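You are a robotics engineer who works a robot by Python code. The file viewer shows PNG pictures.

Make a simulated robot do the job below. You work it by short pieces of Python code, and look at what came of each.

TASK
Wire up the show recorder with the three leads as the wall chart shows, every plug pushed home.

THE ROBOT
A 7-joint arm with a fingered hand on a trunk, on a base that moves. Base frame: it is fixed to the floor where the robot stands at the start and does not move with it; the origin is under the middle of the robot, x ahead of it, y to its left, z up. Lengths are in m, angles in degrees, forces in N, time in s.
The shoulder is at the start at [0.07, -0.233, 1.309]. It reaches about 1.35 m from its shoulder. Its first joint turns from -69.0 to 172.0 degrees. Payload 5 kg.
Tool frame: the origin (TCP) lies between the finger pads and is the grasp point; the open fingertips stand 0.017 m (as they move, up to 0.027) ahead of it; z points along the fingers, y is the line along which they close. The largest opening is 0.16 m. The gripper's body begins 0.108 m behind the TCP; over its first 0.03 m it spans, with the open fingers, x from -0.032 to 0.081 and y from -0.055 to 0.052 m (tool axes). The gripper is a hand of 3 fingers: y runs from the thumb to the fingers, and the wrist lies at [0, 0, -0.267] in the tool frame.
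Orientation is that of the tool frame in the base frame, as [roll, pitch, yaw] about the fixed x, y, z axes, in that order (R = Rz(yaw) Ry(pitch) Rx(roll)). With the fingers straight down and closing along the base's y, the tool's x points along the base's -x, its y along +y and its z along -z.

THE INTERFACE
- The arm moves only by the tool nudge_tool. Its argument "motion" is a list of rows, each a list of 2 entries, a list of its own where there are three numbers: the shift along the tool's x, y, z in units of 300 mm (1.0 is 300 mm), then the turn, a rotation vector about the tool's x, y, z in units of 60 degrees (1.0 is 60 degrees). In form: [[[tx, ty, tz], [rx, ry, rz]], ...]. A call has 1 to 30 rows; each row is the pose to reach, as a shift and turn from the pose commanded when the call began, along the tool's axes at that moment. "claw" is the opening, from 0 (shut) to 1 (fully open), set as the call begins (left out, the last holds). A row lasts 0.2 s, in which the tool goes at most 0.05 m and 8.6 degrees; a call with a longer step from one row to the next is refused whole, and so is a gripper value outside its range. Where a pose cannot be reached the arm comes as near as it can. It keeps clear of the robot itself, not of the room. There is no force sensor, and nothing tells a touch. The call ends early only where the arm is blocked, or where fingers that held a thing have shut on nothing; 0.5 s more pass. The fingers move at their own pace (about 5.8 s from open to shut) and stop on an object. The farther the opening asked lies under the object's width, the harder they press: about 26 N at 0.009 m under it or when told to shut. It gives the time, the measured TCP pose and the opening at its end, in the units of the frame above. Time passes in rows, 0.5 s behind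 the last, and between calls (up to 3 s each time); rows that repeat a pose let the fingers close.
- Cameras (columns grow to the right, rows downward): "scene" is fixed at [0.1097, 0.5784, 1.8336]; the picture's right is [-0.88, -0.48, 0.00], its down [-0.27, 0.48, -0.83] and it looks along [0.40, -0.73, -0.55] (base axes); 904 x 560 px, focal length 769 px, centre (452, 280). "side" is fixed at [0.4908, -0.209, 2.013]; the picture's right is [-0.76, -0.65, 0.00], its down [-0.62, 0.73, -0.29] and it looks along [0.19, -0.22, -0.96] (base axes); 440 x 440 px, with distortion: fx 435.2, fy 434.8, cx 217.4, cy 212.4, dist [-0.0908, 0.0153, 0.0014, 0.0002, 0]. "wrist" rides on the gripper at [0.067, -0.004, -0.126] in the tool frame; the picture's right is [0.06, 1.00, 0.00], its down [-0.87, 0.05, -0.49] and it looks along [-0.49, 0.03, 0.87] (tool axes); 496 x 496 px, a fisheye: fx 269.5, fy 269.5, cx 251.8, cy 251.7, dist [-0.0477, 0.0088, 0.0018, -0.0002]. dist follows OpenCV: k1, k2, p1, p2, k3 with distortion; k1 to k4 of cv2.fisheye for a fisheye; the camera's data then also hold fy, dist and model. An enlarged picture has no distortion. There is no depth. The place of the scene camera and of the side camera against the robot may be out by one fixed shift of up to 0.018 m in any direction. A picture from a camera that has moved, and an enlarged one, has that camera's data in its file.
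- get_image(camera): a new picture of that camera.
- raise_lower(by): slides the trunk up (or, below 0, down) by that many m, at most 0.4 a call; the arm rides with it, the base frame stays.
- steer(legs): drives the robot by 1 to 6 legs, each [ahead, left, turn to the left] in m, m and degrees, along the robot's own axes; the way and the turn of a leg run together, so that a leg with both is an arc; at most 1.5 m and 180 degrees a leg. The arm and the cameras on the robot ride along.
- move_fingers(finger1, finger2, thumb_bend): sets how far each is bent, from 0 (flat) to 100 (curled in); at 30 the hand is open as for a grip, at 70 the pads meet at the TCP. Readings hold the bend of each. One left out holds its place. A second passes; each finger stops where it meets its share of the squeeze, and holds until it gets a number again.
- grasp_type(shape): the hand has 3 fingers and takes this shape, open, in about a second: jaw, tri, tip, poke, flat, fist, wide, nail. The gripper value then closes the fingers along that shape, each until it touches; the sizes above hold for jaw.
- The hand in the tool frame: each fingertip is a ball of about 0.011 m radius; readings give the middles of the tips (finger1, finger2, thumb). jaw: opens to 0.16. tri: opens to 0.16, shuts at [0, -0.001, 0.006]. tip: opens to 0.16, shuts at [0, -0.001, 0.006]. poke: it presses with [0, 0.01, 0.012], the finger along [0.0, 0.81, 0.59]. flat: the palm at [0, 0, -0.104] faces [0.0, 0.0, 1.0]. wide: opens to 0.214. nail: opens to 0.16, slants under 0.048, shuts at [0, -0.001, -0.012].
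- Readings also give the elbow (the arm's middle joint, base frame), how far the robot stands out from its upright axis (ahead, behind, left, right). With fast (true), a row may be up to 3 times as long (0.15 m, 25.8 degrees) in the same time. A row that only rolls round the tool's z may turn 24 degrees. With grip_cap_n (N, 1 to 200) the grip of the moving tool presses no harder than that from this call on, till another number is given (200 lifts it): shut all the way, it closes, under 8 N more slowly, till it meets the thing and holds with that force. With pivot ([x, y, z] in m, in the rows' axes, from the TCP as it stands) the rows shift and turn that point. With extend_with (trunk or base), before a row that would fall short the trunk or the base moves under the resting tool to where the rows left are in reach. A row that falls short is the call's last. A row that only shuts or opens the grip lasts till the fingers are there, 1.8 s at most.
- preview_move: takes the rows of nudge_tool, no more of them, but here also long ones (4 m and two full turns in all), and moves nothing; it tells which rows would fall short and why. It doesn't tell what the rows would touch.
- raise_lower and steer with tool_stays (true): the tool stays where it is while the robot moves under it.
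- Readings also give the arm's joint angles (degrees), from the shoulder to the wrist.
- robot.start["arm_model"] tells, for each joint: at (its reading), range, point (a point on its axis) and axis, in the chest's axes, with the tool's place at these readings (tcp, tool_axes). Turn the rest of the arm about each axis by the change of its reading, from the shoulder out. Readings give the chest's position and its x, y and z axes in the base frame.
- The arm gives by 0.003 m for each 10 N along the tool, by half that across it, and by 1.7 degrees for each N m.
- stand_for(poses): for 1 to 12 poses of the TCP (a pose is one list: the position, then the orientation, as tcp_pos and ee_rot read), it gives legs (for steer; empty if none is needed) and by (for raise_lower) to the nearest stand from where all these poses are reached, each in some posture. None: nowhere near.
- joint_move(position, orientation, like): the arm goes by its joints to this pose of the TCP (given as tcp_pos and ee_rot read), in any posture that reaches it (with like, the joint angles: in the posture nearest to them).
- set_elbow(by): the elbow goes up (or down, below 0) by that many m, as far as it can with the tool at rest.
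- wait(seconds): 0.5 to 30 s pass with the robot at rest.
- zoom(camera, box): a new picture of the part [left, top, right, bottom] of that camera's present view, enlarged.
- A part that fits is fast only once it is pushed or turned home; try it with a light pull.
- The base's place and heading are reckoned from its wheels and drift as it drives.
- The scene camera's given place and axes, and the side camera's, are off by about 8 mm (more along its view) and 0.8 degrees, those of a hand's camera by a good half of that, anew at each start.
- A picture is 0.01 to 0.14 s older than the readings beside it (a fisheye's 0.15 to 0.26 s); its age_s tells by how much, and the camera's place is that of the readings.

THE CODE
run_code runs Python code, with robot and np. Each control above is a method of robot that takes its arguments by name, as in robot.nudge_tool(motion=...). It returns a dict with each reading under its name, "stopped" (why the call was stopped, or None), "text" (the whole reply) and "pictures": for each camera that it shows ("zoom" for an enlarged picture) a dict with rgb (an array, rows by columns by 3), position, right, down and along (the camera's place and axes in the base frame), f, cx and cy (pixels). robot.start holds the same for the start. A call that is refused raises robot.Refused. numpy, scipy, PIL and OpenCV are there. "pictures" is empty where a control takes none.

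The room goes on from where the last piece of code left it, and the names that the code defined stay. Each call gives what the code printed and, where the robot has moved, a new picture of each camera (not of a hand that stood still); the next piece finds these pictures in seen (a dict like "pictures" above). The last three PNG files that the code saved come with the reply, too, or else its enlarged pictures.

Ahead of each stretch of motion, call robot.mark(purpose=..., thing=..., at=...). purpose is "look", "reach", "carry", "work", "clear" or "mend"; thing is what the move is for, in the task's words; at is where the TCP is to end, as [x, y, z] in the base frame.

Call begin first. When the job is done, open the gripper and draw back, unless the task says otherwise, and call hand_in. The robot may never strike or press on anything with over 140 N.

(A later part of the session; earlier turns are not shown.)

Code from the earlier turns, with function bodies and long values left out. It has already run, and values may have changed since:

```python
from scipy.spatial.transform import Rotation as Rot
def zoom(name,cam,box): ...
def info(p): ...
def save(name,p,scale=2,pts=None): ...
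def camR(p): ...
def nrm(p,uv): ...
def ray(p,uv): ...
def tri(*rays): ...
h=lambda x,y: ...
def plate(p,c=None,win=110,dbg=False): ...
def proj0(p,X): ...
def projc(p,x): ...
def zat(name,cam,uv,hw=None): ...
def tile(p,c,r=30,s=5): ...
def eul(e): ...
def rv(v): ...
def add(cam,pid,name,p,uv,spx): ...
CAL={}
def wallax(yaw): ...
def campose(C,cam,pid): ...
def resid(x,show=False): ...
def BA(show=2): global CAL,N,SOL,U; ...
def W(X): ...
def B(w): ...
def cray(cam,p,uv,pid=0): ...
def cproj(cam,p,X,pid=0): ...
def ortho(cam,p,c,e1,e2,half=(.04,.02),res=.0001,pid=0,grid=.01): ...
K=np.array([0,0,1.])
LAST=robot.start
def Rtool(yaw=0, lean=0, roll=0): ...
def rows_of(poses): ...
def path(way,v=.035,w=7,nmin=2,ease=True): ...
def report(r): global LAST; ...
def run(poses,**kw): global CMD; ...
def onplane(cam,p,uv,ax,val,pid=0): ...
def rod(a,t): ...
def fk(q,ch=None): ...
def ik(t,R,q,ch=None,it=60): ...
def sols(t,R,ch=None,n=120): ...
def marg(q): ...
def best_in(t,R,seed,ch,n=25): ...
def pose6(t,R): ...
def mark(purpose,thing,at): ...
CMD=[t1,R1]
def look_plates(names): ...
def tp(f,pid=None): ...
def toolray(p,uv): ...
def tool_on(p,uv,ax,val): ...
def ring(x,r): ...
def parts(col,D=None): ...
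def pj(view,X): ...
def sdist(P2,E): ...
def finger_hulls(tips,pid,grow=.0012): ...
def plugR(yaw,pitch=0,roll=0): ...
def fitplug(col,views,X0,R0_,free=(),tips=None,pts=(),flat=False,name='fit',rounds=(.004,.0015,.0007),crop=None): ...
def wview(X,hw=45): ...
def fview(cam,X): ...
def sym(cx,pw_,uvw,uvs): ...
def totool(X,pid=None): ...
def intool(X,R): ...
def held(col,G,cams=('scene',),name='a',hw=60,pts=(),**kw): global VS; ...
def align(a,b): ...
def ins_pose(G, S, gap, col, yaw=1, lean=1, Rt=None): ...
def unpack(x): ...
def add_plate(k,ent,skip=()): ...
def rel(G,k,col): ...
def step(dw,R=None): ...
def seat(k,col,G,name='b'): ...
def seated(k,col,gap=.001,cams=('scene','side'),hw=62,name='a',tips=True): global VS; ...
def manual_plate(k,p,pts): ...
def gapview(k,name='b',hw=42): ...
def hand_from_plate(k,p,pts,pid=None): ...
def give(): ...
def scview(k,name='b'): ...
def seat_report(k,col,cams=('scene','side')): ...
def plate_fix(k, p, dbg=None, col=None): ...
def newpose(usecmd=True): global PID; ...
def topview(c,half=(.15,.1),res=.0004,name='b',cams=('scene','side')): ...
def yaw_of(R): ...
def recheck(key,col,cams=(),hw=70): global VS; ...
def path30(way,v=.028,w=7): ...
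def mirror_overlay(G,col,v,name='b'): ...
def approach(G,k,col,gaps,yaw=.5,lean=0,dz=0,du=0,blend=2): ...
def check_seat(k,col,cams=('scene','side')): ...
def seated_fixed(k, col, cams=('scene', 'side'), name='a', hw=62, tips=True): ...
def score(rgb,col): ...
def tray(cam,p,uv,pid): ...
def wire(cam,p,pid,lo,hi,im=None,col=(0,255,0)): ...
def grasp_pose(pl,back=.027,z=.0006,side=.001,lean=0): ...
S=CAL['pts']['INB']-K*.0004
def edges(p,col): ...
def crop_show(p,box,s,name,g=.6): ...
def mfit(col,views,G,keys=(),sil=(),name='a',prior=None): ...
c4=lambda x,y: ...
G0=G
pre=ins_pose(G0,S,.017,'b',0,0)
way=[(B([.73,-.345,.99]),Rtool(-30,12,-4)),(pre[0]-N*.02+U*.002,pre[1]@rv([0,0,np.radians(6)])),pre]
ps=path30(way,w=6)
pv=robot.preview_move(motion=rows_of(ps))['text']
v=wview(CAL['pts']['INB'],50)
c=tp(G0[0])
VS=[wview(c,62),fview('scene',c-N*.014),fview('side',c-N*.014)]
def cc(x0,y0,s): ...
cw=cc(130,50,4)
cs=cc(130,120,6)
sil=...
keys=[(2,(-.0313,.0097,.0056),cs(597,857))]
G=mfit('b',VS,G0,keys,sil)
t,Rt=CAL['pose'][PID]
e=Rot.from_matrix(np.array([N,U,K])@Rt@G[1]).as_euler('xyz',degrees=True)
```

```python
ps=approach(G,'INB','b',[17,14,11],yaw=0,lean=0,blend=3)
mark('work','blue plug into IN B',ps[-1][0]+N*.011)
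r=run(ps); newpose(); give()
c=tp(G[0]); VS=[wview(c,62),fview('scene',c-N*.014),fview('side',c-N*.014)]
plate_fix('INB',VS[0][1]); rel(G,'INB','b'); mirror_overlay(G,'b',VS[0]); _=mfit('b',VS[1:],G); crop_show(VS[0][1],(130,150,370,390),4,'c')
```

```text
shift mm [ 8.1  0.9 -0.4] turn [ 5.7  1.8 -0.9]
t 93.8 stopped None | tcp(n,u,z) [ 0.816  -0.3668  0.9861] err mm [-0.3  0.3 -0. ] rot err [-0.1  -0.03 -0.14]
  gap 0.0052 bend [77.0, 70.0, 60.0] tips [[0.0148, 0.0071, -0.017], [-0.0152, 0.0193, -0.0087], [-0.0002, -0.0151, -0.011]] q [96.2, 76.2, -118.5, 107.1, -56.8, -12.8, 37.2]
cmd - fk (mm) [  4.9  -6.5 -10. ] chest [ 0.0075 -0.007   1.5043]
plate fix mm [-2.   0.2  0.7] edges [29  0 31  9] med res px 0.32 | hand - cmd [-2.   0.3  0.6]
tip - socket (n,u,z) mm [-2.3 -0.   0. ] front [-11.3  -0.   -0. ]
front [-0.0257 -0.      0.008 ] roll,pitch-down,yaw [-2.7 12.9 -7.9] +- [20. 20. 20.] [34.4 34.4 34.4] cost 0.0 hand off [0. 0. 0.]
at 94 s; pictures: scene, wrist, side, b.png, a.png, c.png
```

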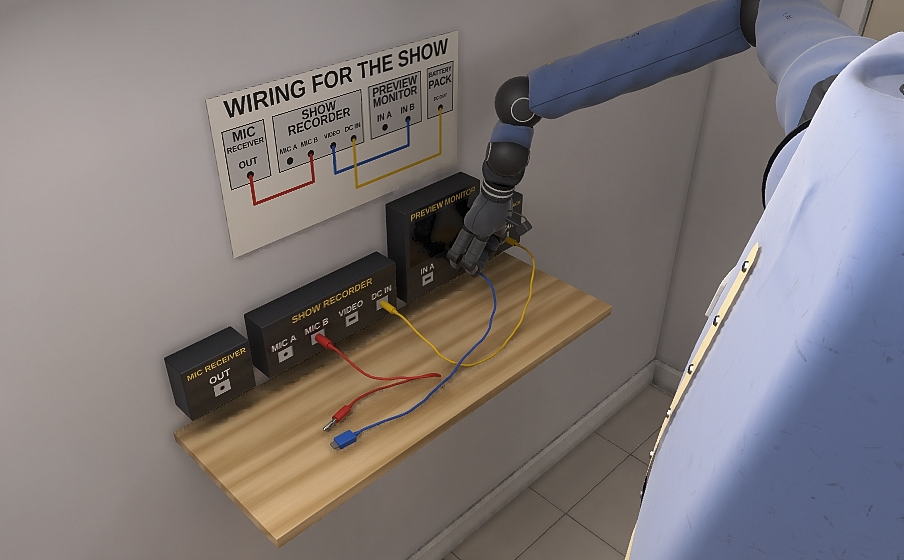

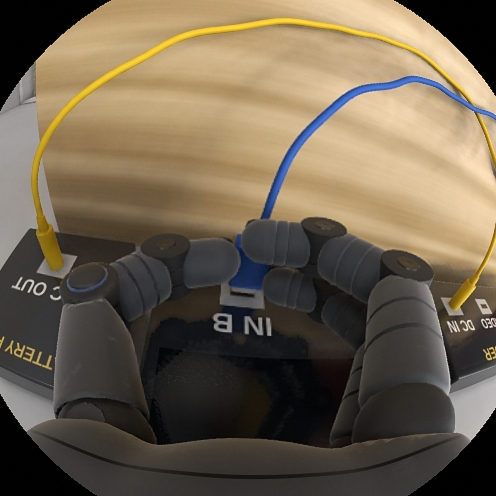

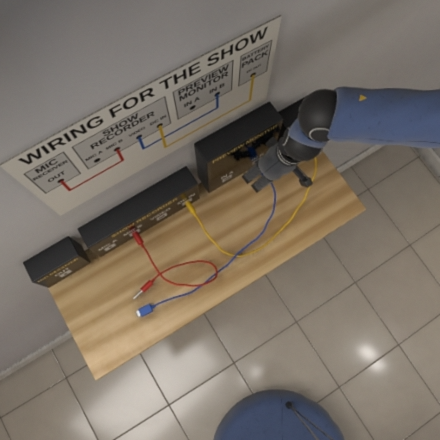

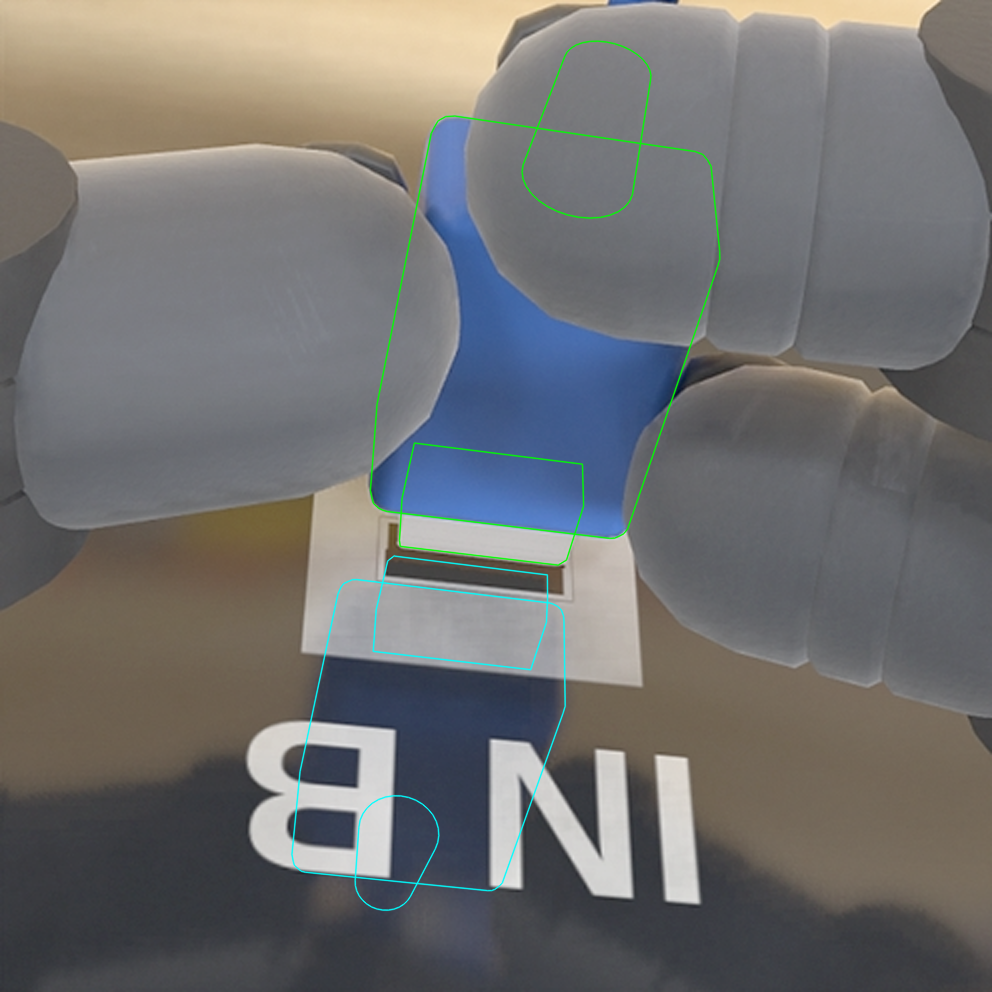

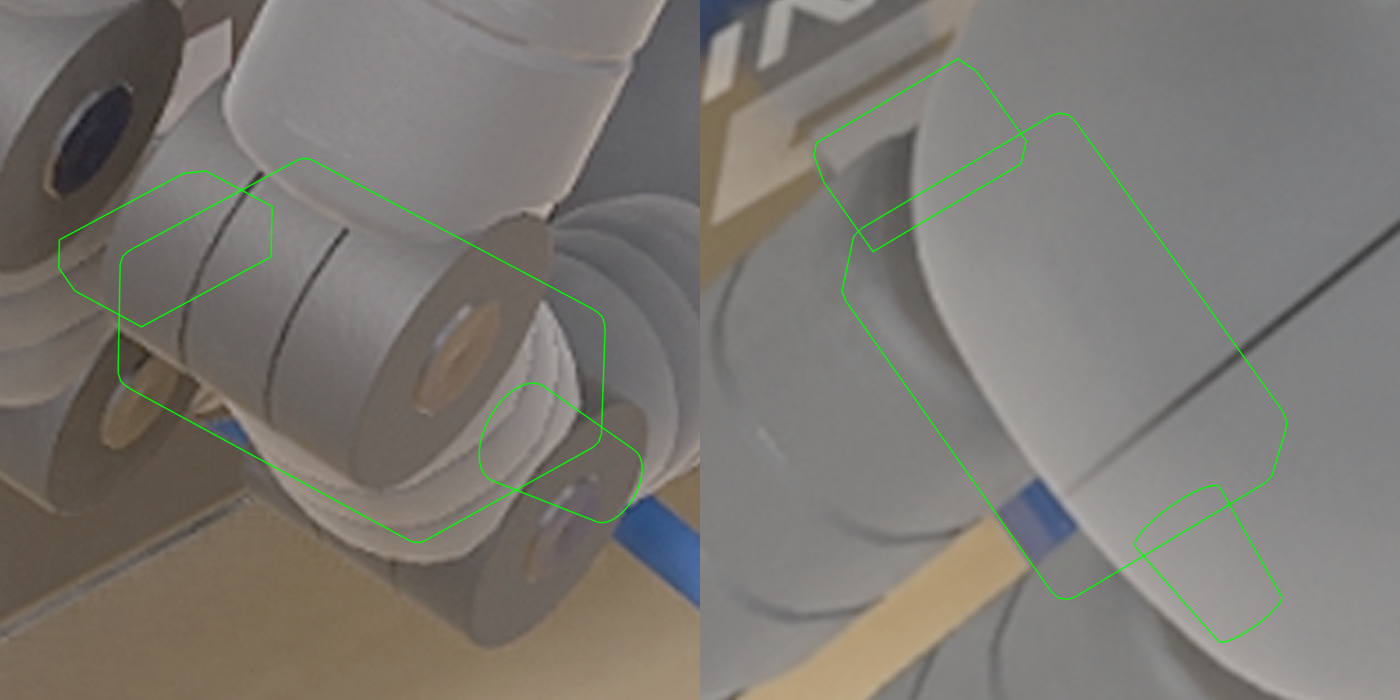

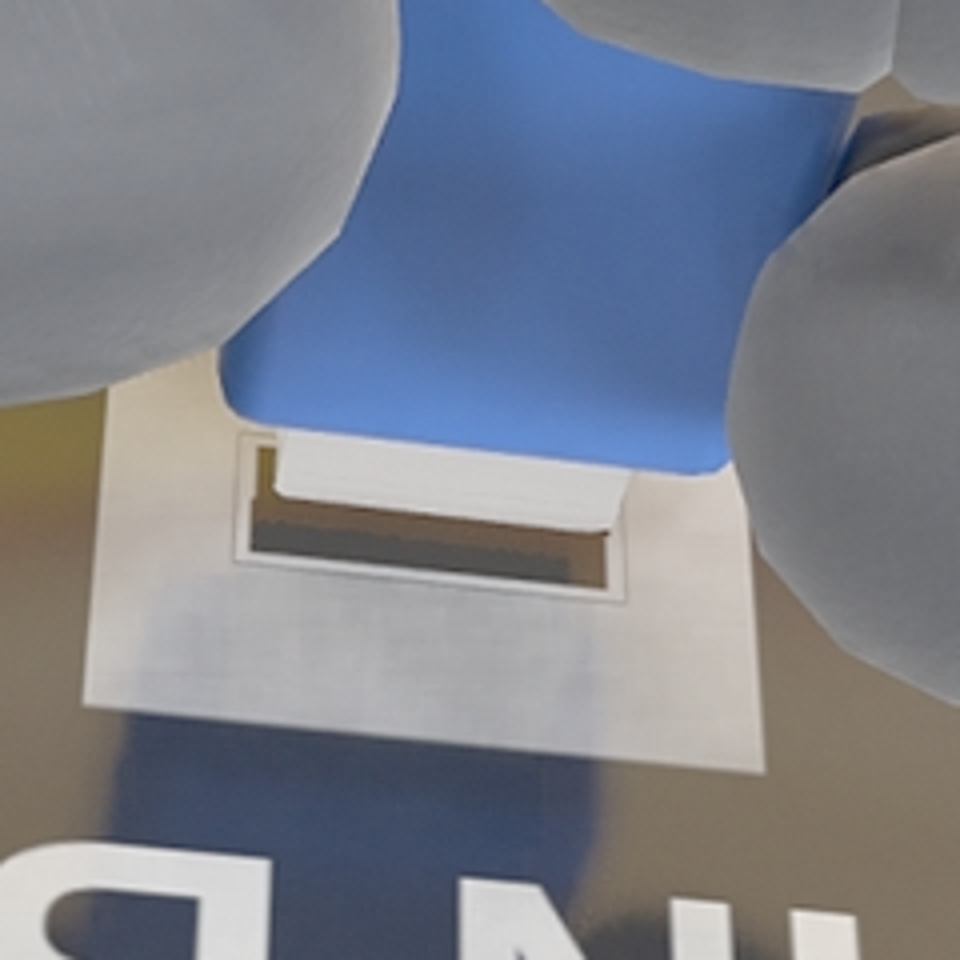

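```python
r=run([step([d,0,-.1]) for d in (2,4,6.5,9,11.5,13.5,15)]); newpose(False); give()
c=tp(G[0]); VS=[wview(c,62),fview('scene',c-N*.014),fview('side',c-N*.014)]
plate_fix('INB',VS[0][1]); rel(G,'INB','b'); mirror_overlay(G,'b',VS[0]); _=mfit('b',VS[1:],G); crop_show(VS[0][1],(130,150,370,390),4,'c')
```

```text
t 95.5 stopped None | tcp(n,u,z) [ 0.8285 -0.368   0.986 ] err mm [-2.8 -0.9 -0. ] rot err [-0.12  0.07 -0.23]
  gap 0.0052 bend [77.0, 70.0, 60.0] tips [[0.0148, 0.0071, -0.017], [-0.0151, 0.0198, -0.0084], [-0.0002, -0.0151, -0.011]] q [95.9, 75.2, -118.1, 105.1, -56.8, -11.8, 36.6]
cmd - fk (mm) [ 5.9 -4.8 -9.9] chest [ 0.006  -0.0066  1.5045]
plate fix mm [-0.6  1.  -0.9] edges [ 0  0 13  3] med res px 0.04 | hand - cmd [-3.4  0.1 -0.9]
tip - socket (n,u,z) mm [11.3 -0.2 -1.6] front [ 2.3 -0.2 -1.6]
front [-0.0257 -0.      0.008 ] roll,pitch-down,yaw [-2.7 12.9 -7.9] +- [20. 20. 20.] [34.4 34.4 34.4] cost 0.0 hand off [0. 0. 0.]
at 96 s; pictures: scene, wrist, side, b.png, a.png, c.png
```

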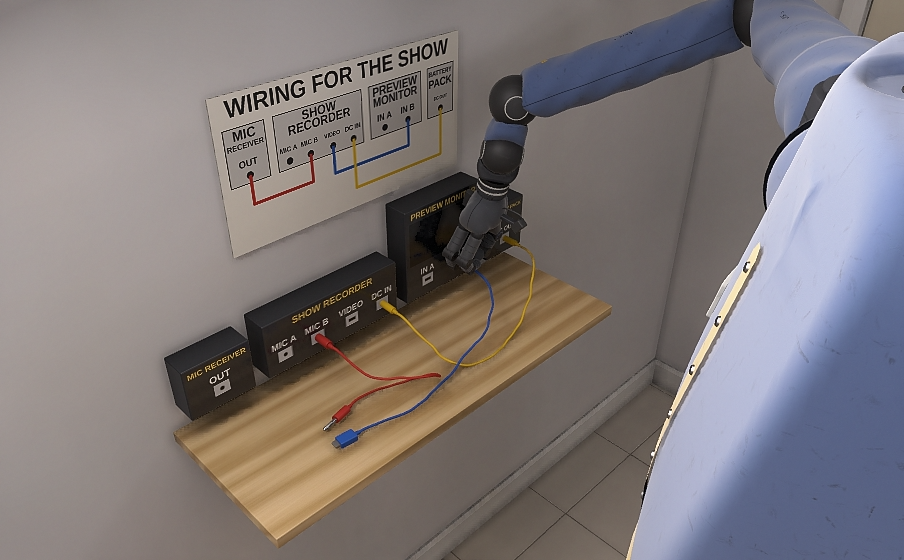

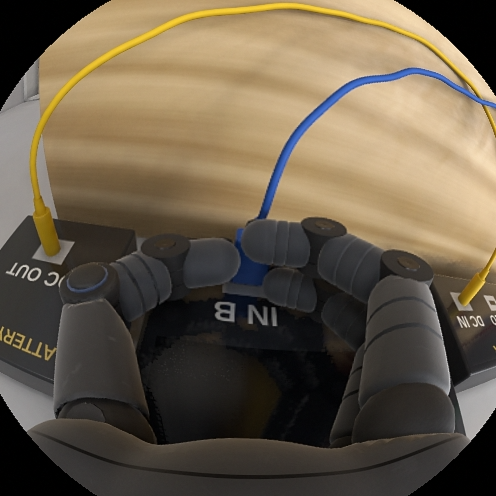

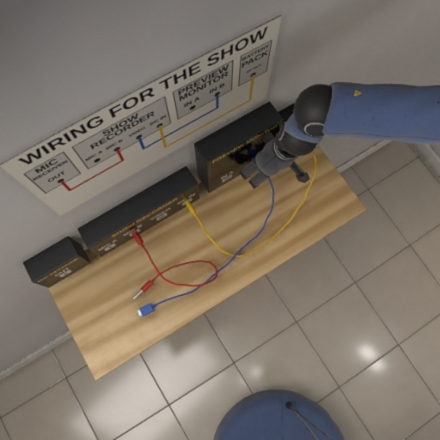

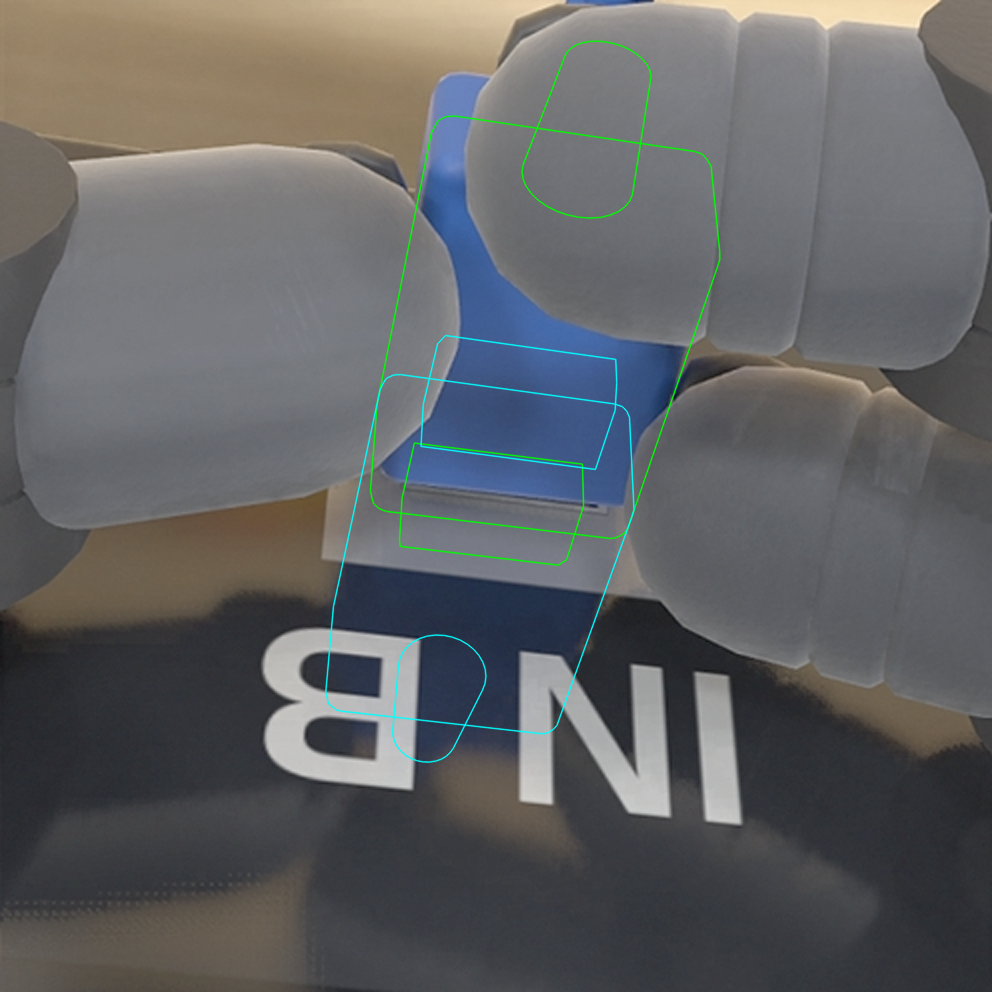

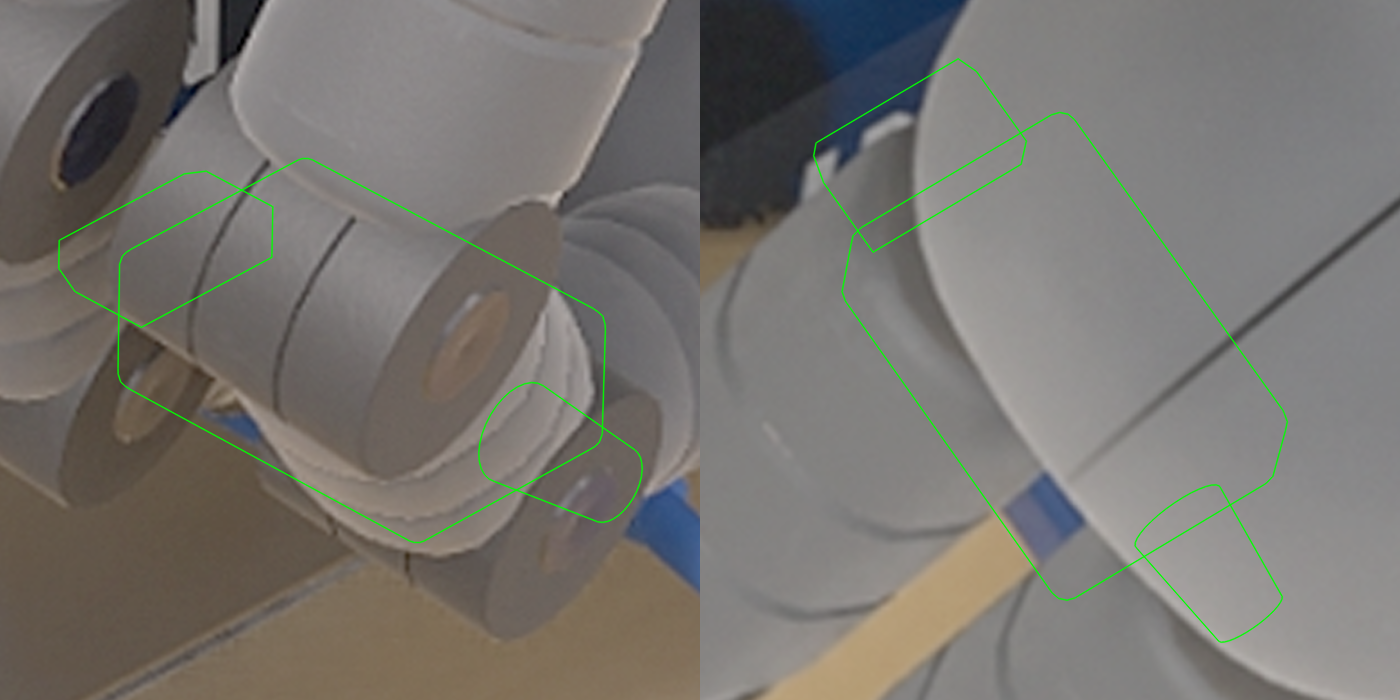

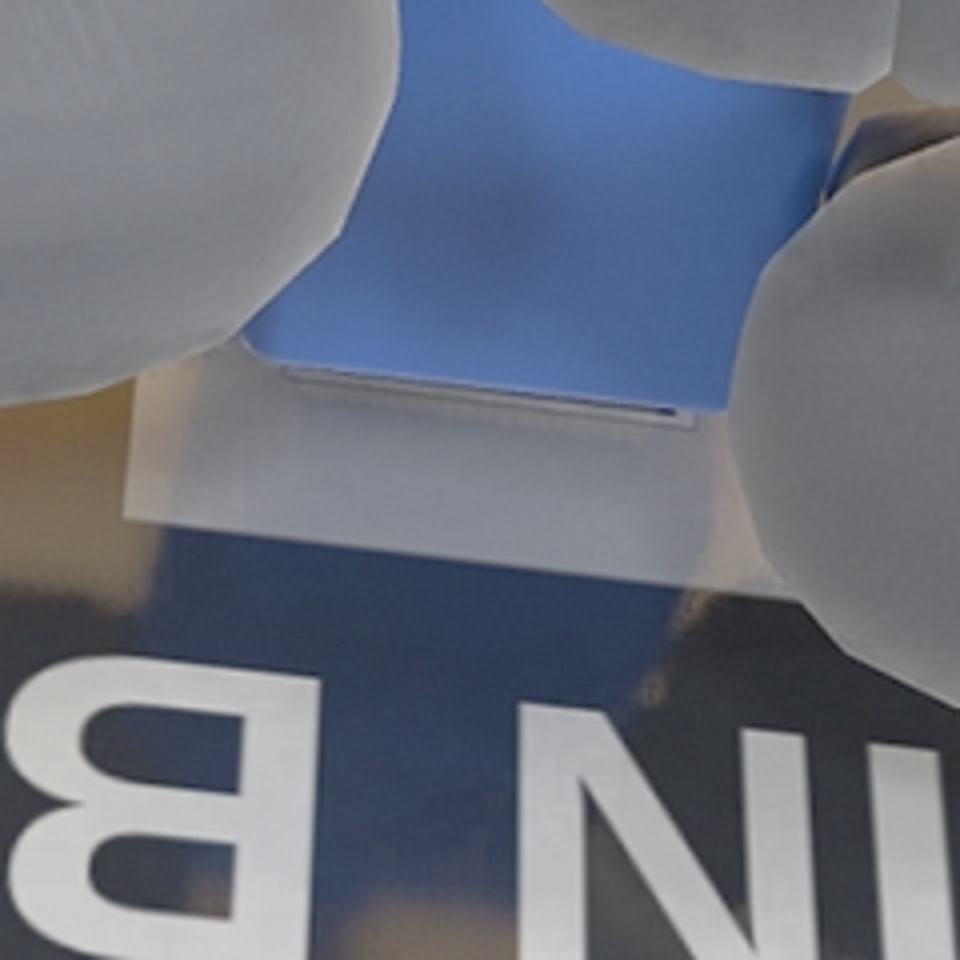

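```python
def pad_grip(pitch,yaw=-9,a=.0098,zt=.0015):
    RG=np.diag([-1,1,-1.])@eul([0,pitch,yaw]); th=np.array([0,-.0182,-.0135]); f1=np.array([.015,.0141,-.0115]); f2=np.array([-.015,.0178,-.0115])
    # front point f: rear finger 'a' behind the rear face, sides centred, thumb zt over the axis
    f=RG@np.array([RG[:,0]@f1+.032+a, RG[:,1]@(th+f2)/2+.0003, RG[:,2]@th-zt])
    print('front in tool',f,'pads in plug frame',[(RG.T@(q-f)*1000).round(1) for q in (th,f2,f1)])
    for nm,pt,rad in (('f2',f2,.0105),('thumb knuckle',[0,-.066,-.056],.017),('box',[-.049,-.006,-.1255],0),('palm',[-.033,-.05,-.104],0)): print('  ',nm,'clear mm',round(-(RG[:,0]@(np.array(pt)-f)+rad)*1000,1))
    return f,RG
Gp=pad_grip(13)
t,R=ins_pose(Gp,CAL['pts']['INB']-K*.0004,.0025,'b',0,0); tgt=(t-B([-.0017,.0003,.0004]),R); print((W(tgt[0]-CMD[0])*1000).round(1))
mark('work','blue plug into IN B',tgt[0])
r=run([step([-1.5,0,0])]*5,claw=.185)
assert LAST['fingertips'][0][1]>.019
r=run(path([tgt],v=.004,nmin=3)); newpose(); give()
c=CAL['pts']['INB']-N*.012; VS=[wview(c,62),fview('scene',c),fview('side',c)]
plate_fix('INB',VS[0][1]); rel(Gp,'INB','b'); mirror_overlay(Gp,'b',VS[0])
T=seated_fixed('INB','b',cams=('side',))
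```

```text
front in tool [-0.0247 -0.0026 -0.0069] pads in plug frame [array([-22.9, -19.3,   1.5]), array([-13.5,  18.7,   1.6]), array([-41.8,  10.3,  -4.9])]
   f2 clear mm 3.0
   thumb knuckle clear mm 8.2
   box clear mm 2.8
   palm clear mm 6.6
[ -2.6   2.5 -14.3]
t 96.9 stopped None | tcp(n,u,z) [ 0.8294 -0.3661  0.9854] err mm [-0.3  1.  -0.6] rot err [-0.12 -0.13 -0.23]
  gap 0.0294 bend [68.0, 67.0, 53.0] tips [[0.0152, 0.025, -0.012], [-0.0149, 0.0262, -0.0127], [0.0002, -0.0272, -0.0134]] q [95.9, 75.2, -118.1, 105.2, -56.7, -12.0, 36.7]
t 98.1 stopped None | tcp(n,u,z) [ 0.8291 -0.3643  0.9721] err mm [0.4 0.3 0.4] rot err [-0.13 -0.06  0.17]
  gap 0.0295 bend [68.0, 67.0, 53.0] tips [[0.0152, 0.025, -0.012], [-0.0149, 0.0262, -0.0127], [0.0002, -0.0272, -0.0134]] q [94.7, 73.4, -118.5, 105.1, -57.2, -14.7, 37.4]
cmd - fk (mm) [  3.6  -5.8 -10.7] chest [ 0.0082 -0.0067  1.5039]
plate fix mm [-0.2  0.1  2.2] edges [24  4 40  5] med res px 0.11 | hand - cmd [-0.1  0.2  2.3]
tip - socket (n,u,z) mm [ 8.1 -0.2  1.5] front [-0.9 -0.2  1.5]
   INB wrist gap mm 1.8 contrast 209
   INB side gap mm -2.0 contrast 0
at 98 s; pictures: scene, wrist, side, b.png, a.png
```

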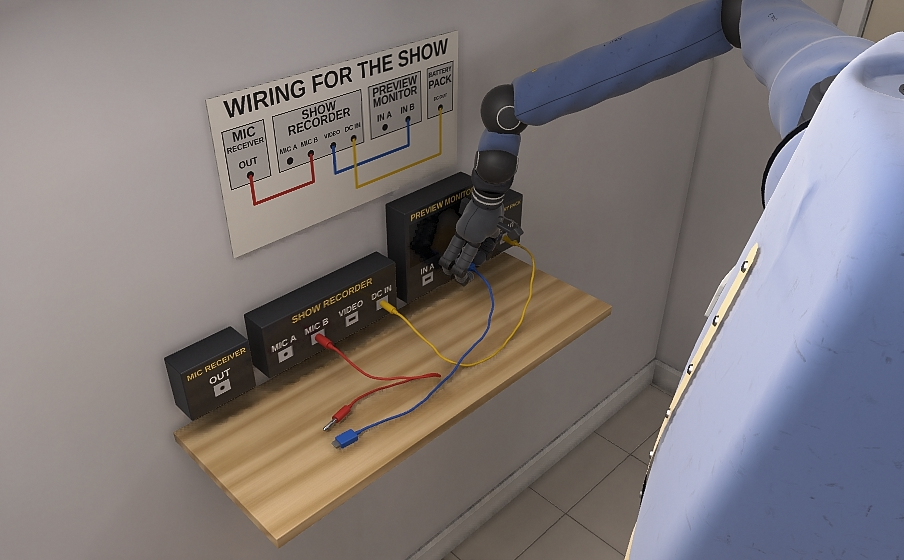

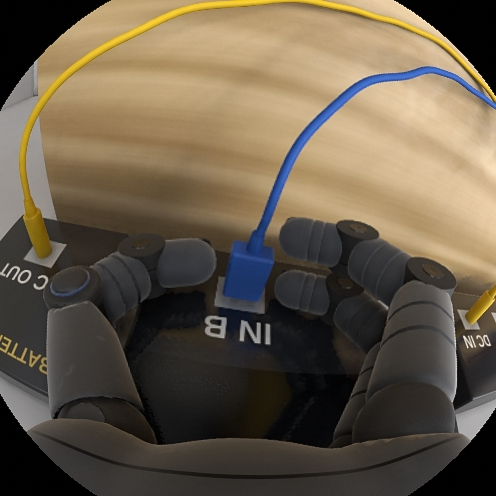

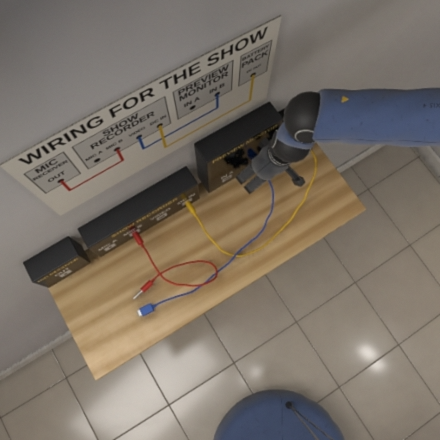

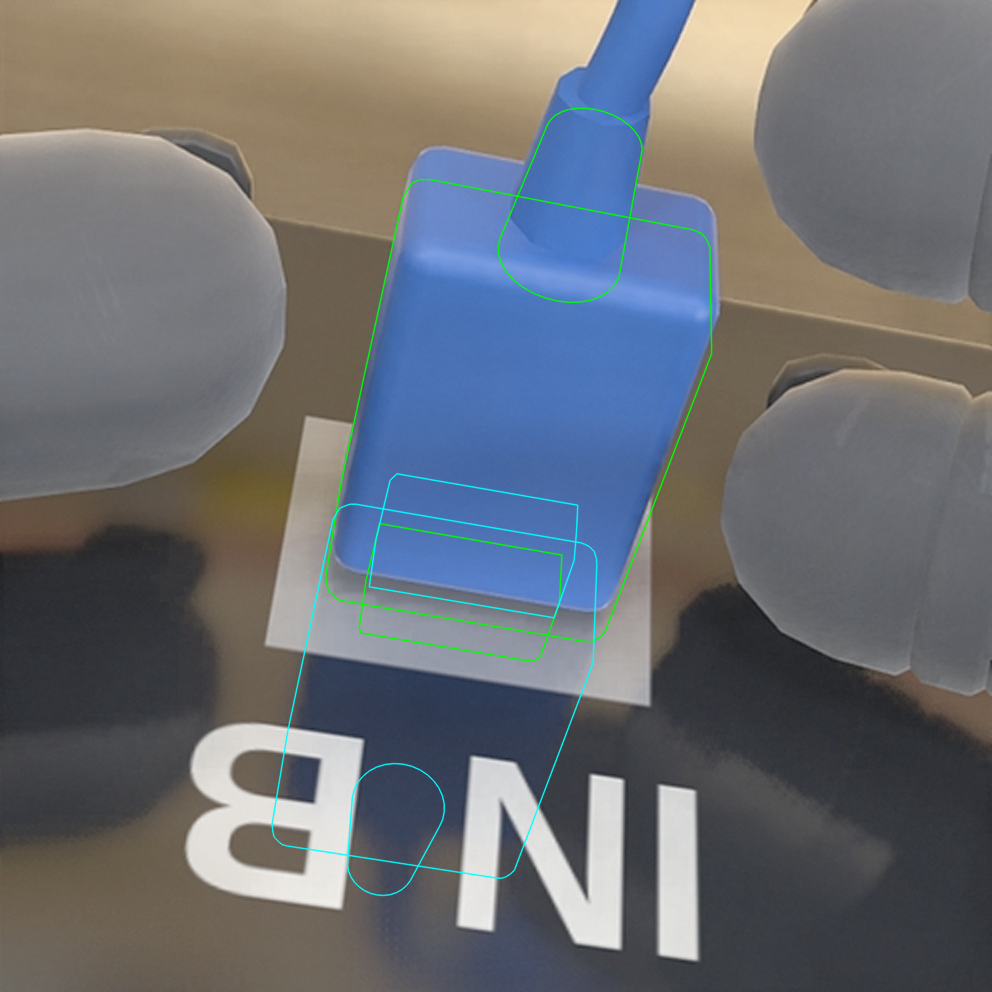

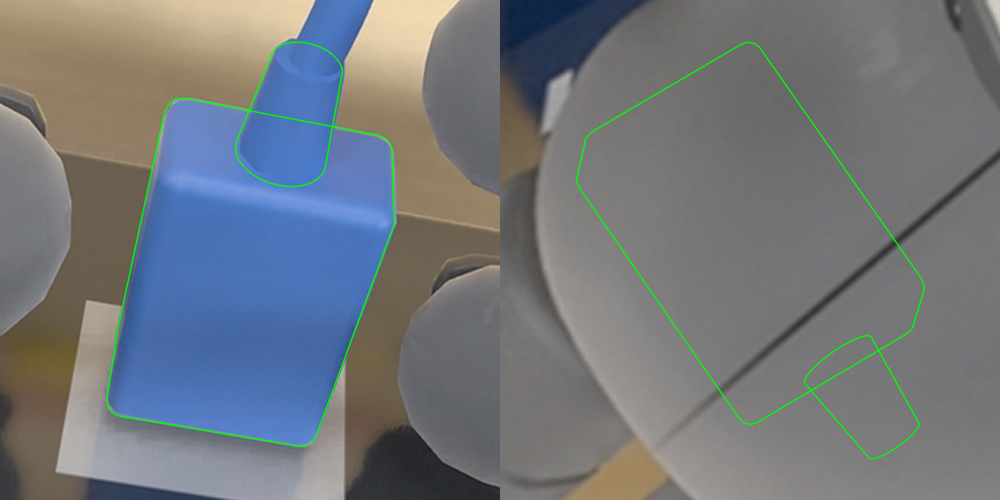

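```python
p1=step([-1.4,.1,-1.4])
r=run([p1]*7,claw=0,grip_cap_n=25); newpose(); give(); v=gapview('INB',name='c',hw=62)
r=run([step([d,0,0]) for d in (2.5,5,7,8,8,8)]); newpose(False); give()
T=check_seat('INB','b',())
```

```text
t 99.8 stopped None | tcp(n,u,z) [ 0.8282 -0.3647  0.9697] err mm [ 0.9 -0.2 -0.6] rot err [-0.13 -0.16  0.18]
  gap 0.0117 bend [74.0, 72.0, 57.0] tips [[0.0152, 0.0128, -0.0135], [-0.0145, 0.0172, -0.0116], [0.0007, -0.0193, -0.014]] q [94.5, 73.4, -118.5, 105.2, -57.1, -14.8, 37.4]
cmd - fk (mm) [  3.9  -6.1 -10.2] chest [ 0.0081 -0.007   1.5039]
t 101.1 stopped None | tcp(n,u,z) [ 0.8304 -0.3645  0.9694] err mm [-4.9  0.1 -0.9] rot err [-0.03 -0.26  0.18]
  gap 0.0118 bend [74.0, 72.0, 57.0] tips [[0.0152, 0.0128, -0.0135], [-0.0145, 0.0172, -0.0116], [0.0, -0.0179, -0.0142]] q [94.2, 73.1, -118.4, 104.5, -56.9, -14.7, 37.2]
cmd - fk (mm) [ 7.6 -4.5 -8. ] chest [ 0.0038 -0.0076  1.5054]
plate fix mm [ 0. -0.  0.] edges [ 0  0 13  0] med res px 0.02 | hand - cmd [-4.9  0.1 -0.9]
   INB wrist gap mm -0.7 contrast 42
at 101 s; pictures: scene, wrist, side, c.png, b.png, a.png
```

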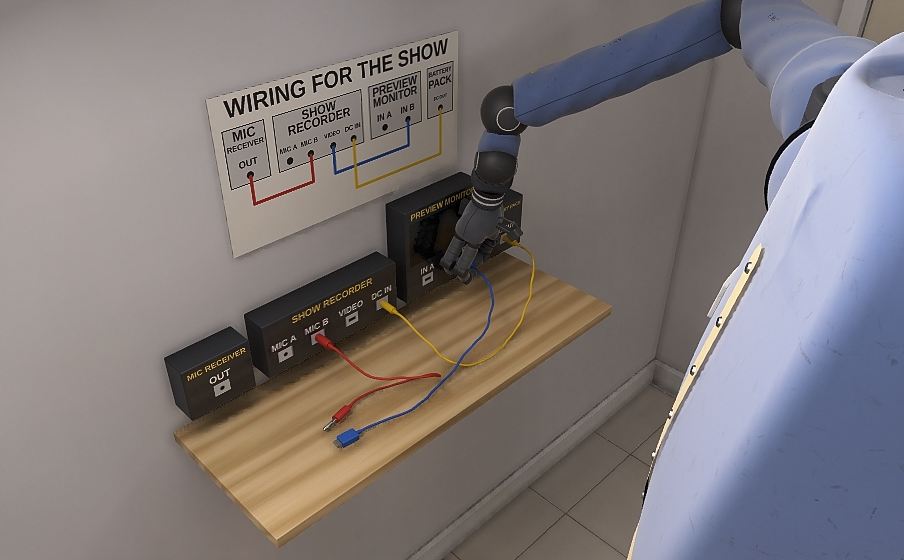

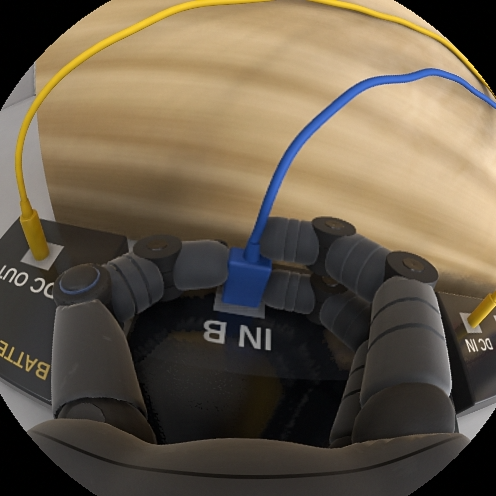

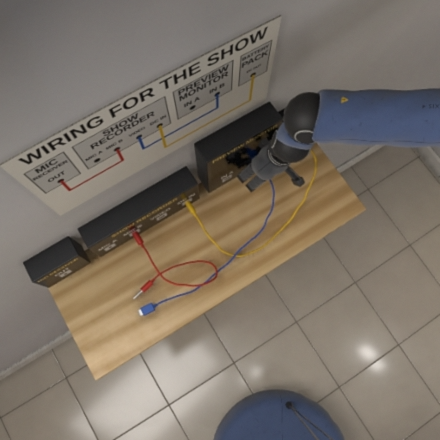

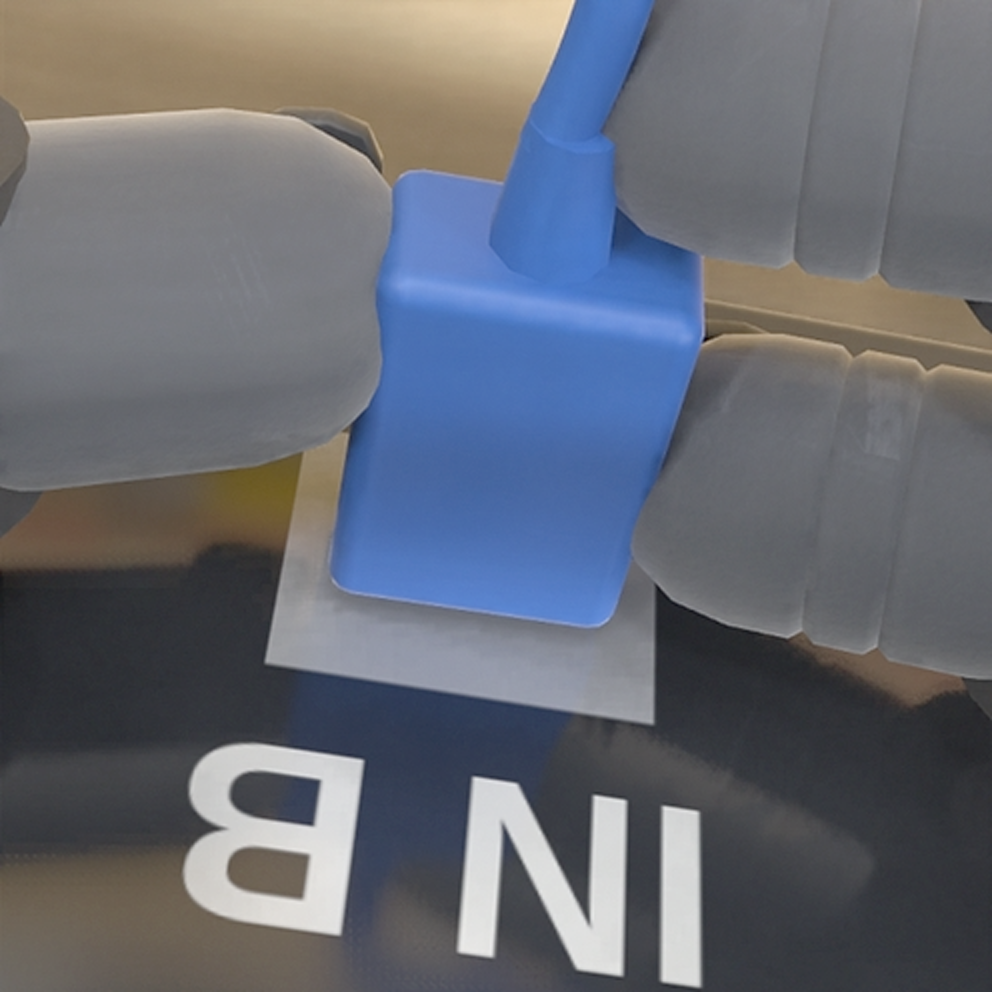

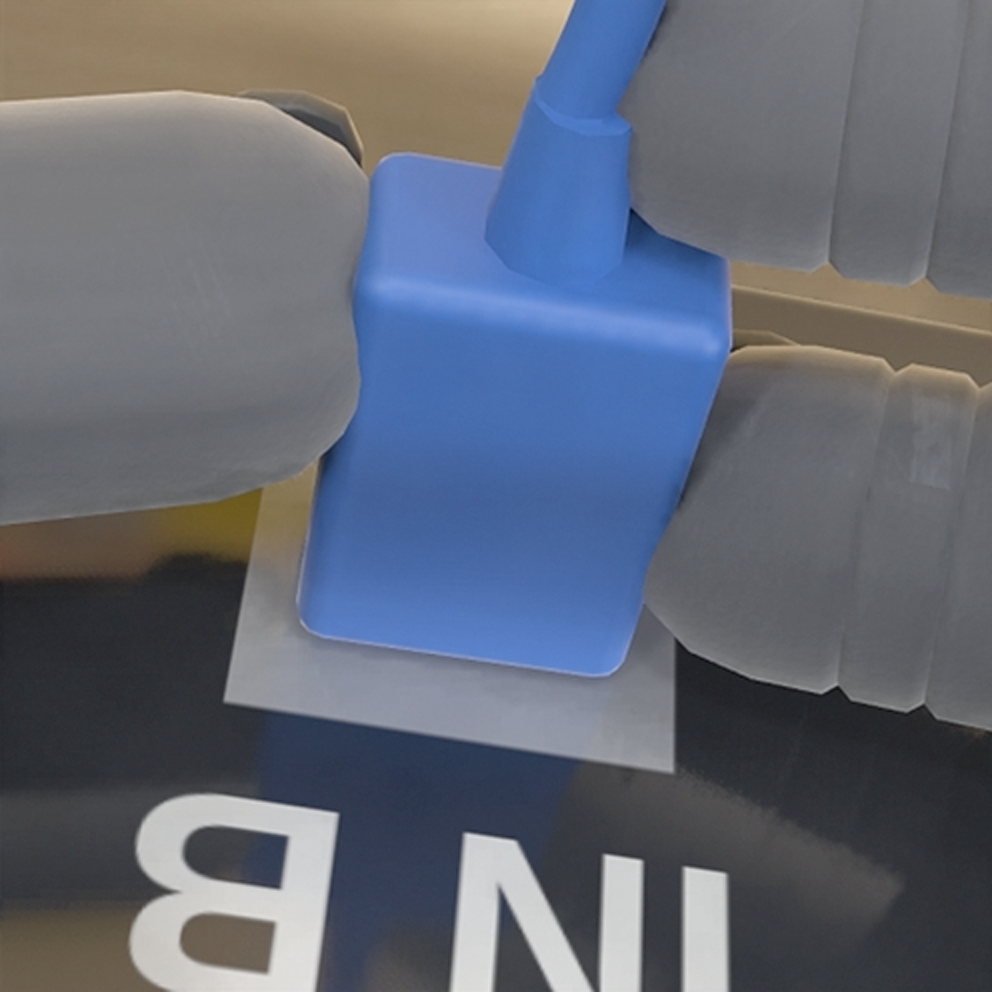

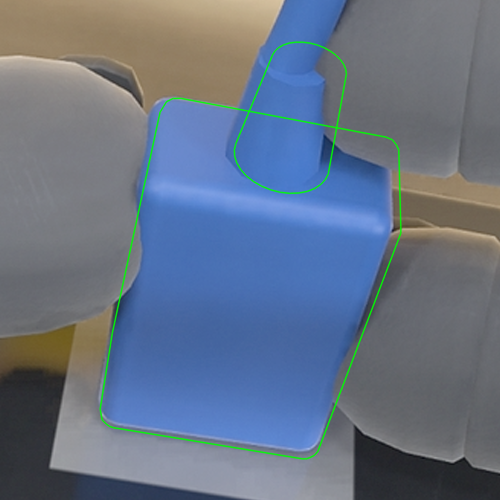

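```python
v=gapview('INB',name='b',hw=55)
t=hand_from_plate('INB',v[1],[(224,701),(676,773)]); CAL['pose'][PID]=(t,CAL['pose'][PID][1]); print('hand-cmd',(W(t-CMD[0])*1000).round(1))
sil=[(0,0,h(*a)) for a in [(330,638),(465,657),(600,677),(297,605),(308,530),(320,465),(638,630),(680,505),(720,385),(731,330),(729,275),(410,154),(490,167),(376,168)]]+[(0,1,h(*a)) for a in [(505,160),(533,88)]]
Gm=mfit('b',[v],Gp,(),sil); rel(Gm,'INB','b')
t,Rt=CAL['pose'][PID]; print('plug roll,pitch-down,yaw',Rot.from_matrix(np.array([N,U,K])@Rt@Gm[1]).as_euler('xyz',degrees=True).round(1))
```

```text
hand by plate [ 0.8302 -0.3645  0.97  ] res 0.22
hand-cmd [-5.1  0.  -0.4]
front [-0.0242 -0.0025 -0.0094] roll,pitch-down,yaw [ 0.2 14.5 -7.2] +- [0.3 0.1 0.3] [0.5 0.5 0.1] cost 4.6 hand off [0. 0. 0.]
tip - socket (n,u,z) mm [ 8.6  0.1 -0.3] front [-0.4 -0.2 -0.1]
plug roll,pitch-down,yaw [-0.2  1.3  1.6]
at 101 s; pictures: b.png, a.png
```

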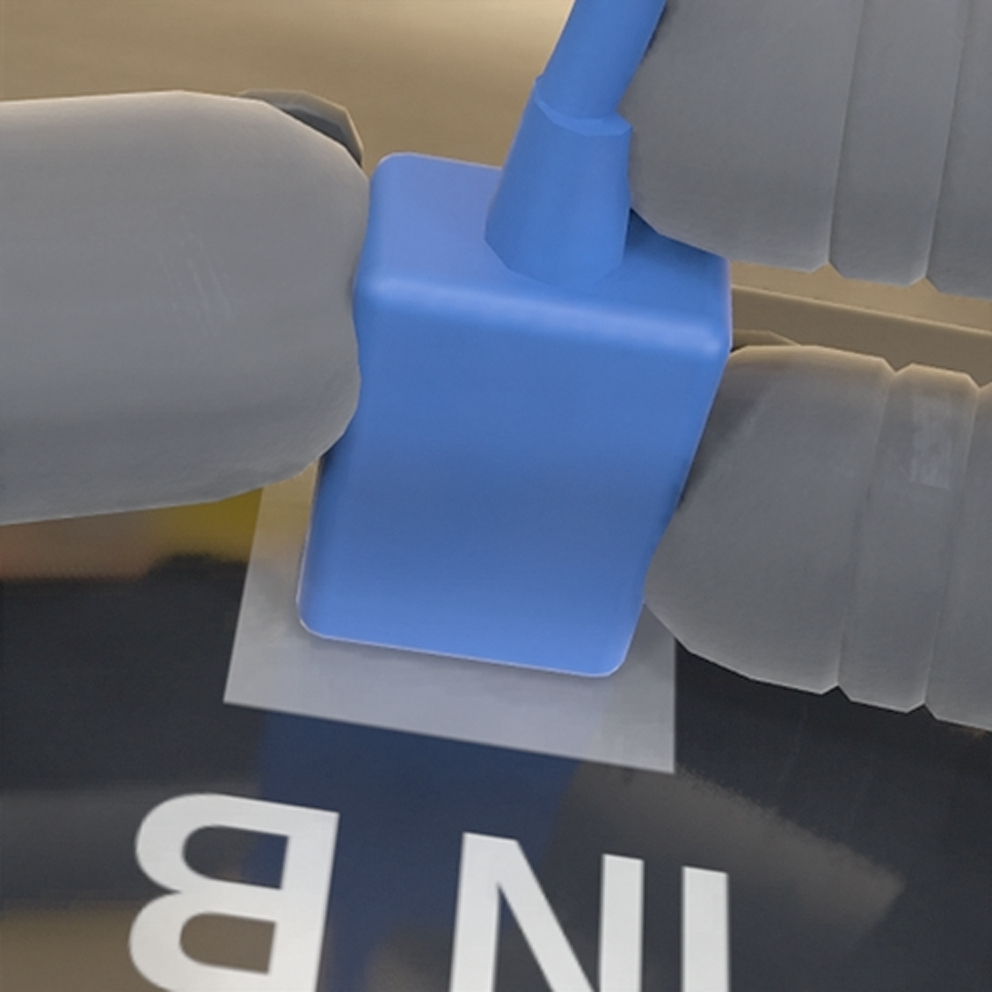

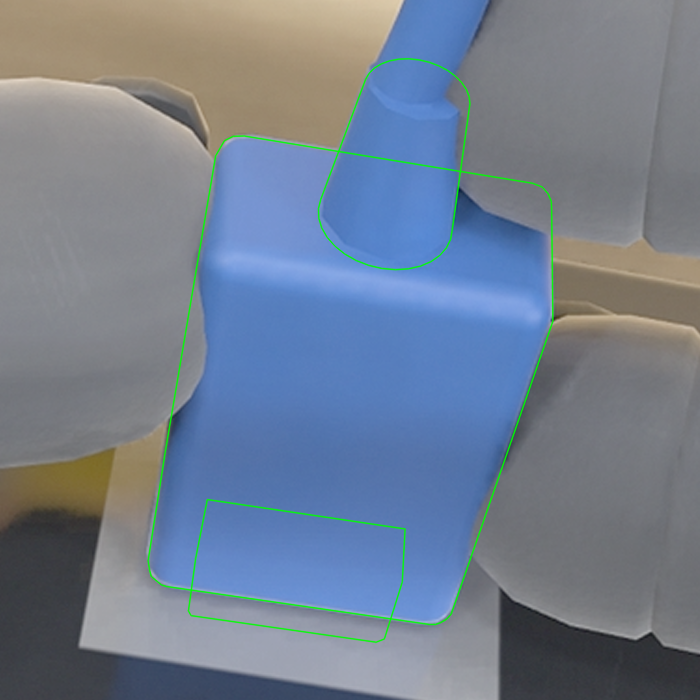

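```python
def turned(P_,yaw,lean,dw):
    Rr=rv(K*np.radians(yaw))@rv(-U*np.radians(lean)); return (P_+Rr@(CMD[0]-P_)+B(np.array(dw)/1000),Rr@CMD[1])
P_=CAL['pts']['INB']+N*.005
r=run([turned(P_,-1,.8,[1,0,0]),turned(P_,-1.8,1.5,[2,0,0]),turned(P_,-1.8,1.5,[2,0,0])]); newpose(False); give()
v=gapview('INB',name='b',hw=55)
```

```text
t 101.8 stopped None | tcp(n,u,z) [ 0.8312 -0.3641  0.9696] err mm [-6.4 -0.2 -0.2] rot err [ 0.17 -0.09 -0.06]
  gap 0.012 bend [74.0, 72.0, 57.0] tips [[0.0147, 0.0118, -0.0131], [-0.0145, 0.0172, -0.0116], [-0.0002, -0.0183, -0.015]] q [93.9, 73.2, -118.3, 105.1, -56.2, -16.4, 38.9]
cmd - fk (mm) [ 7.8 -5.1 -8.4] chest [ 0.004  -0.0072  1.5051]
at 102 s; pictures: scene, wrist, side, b.png
```

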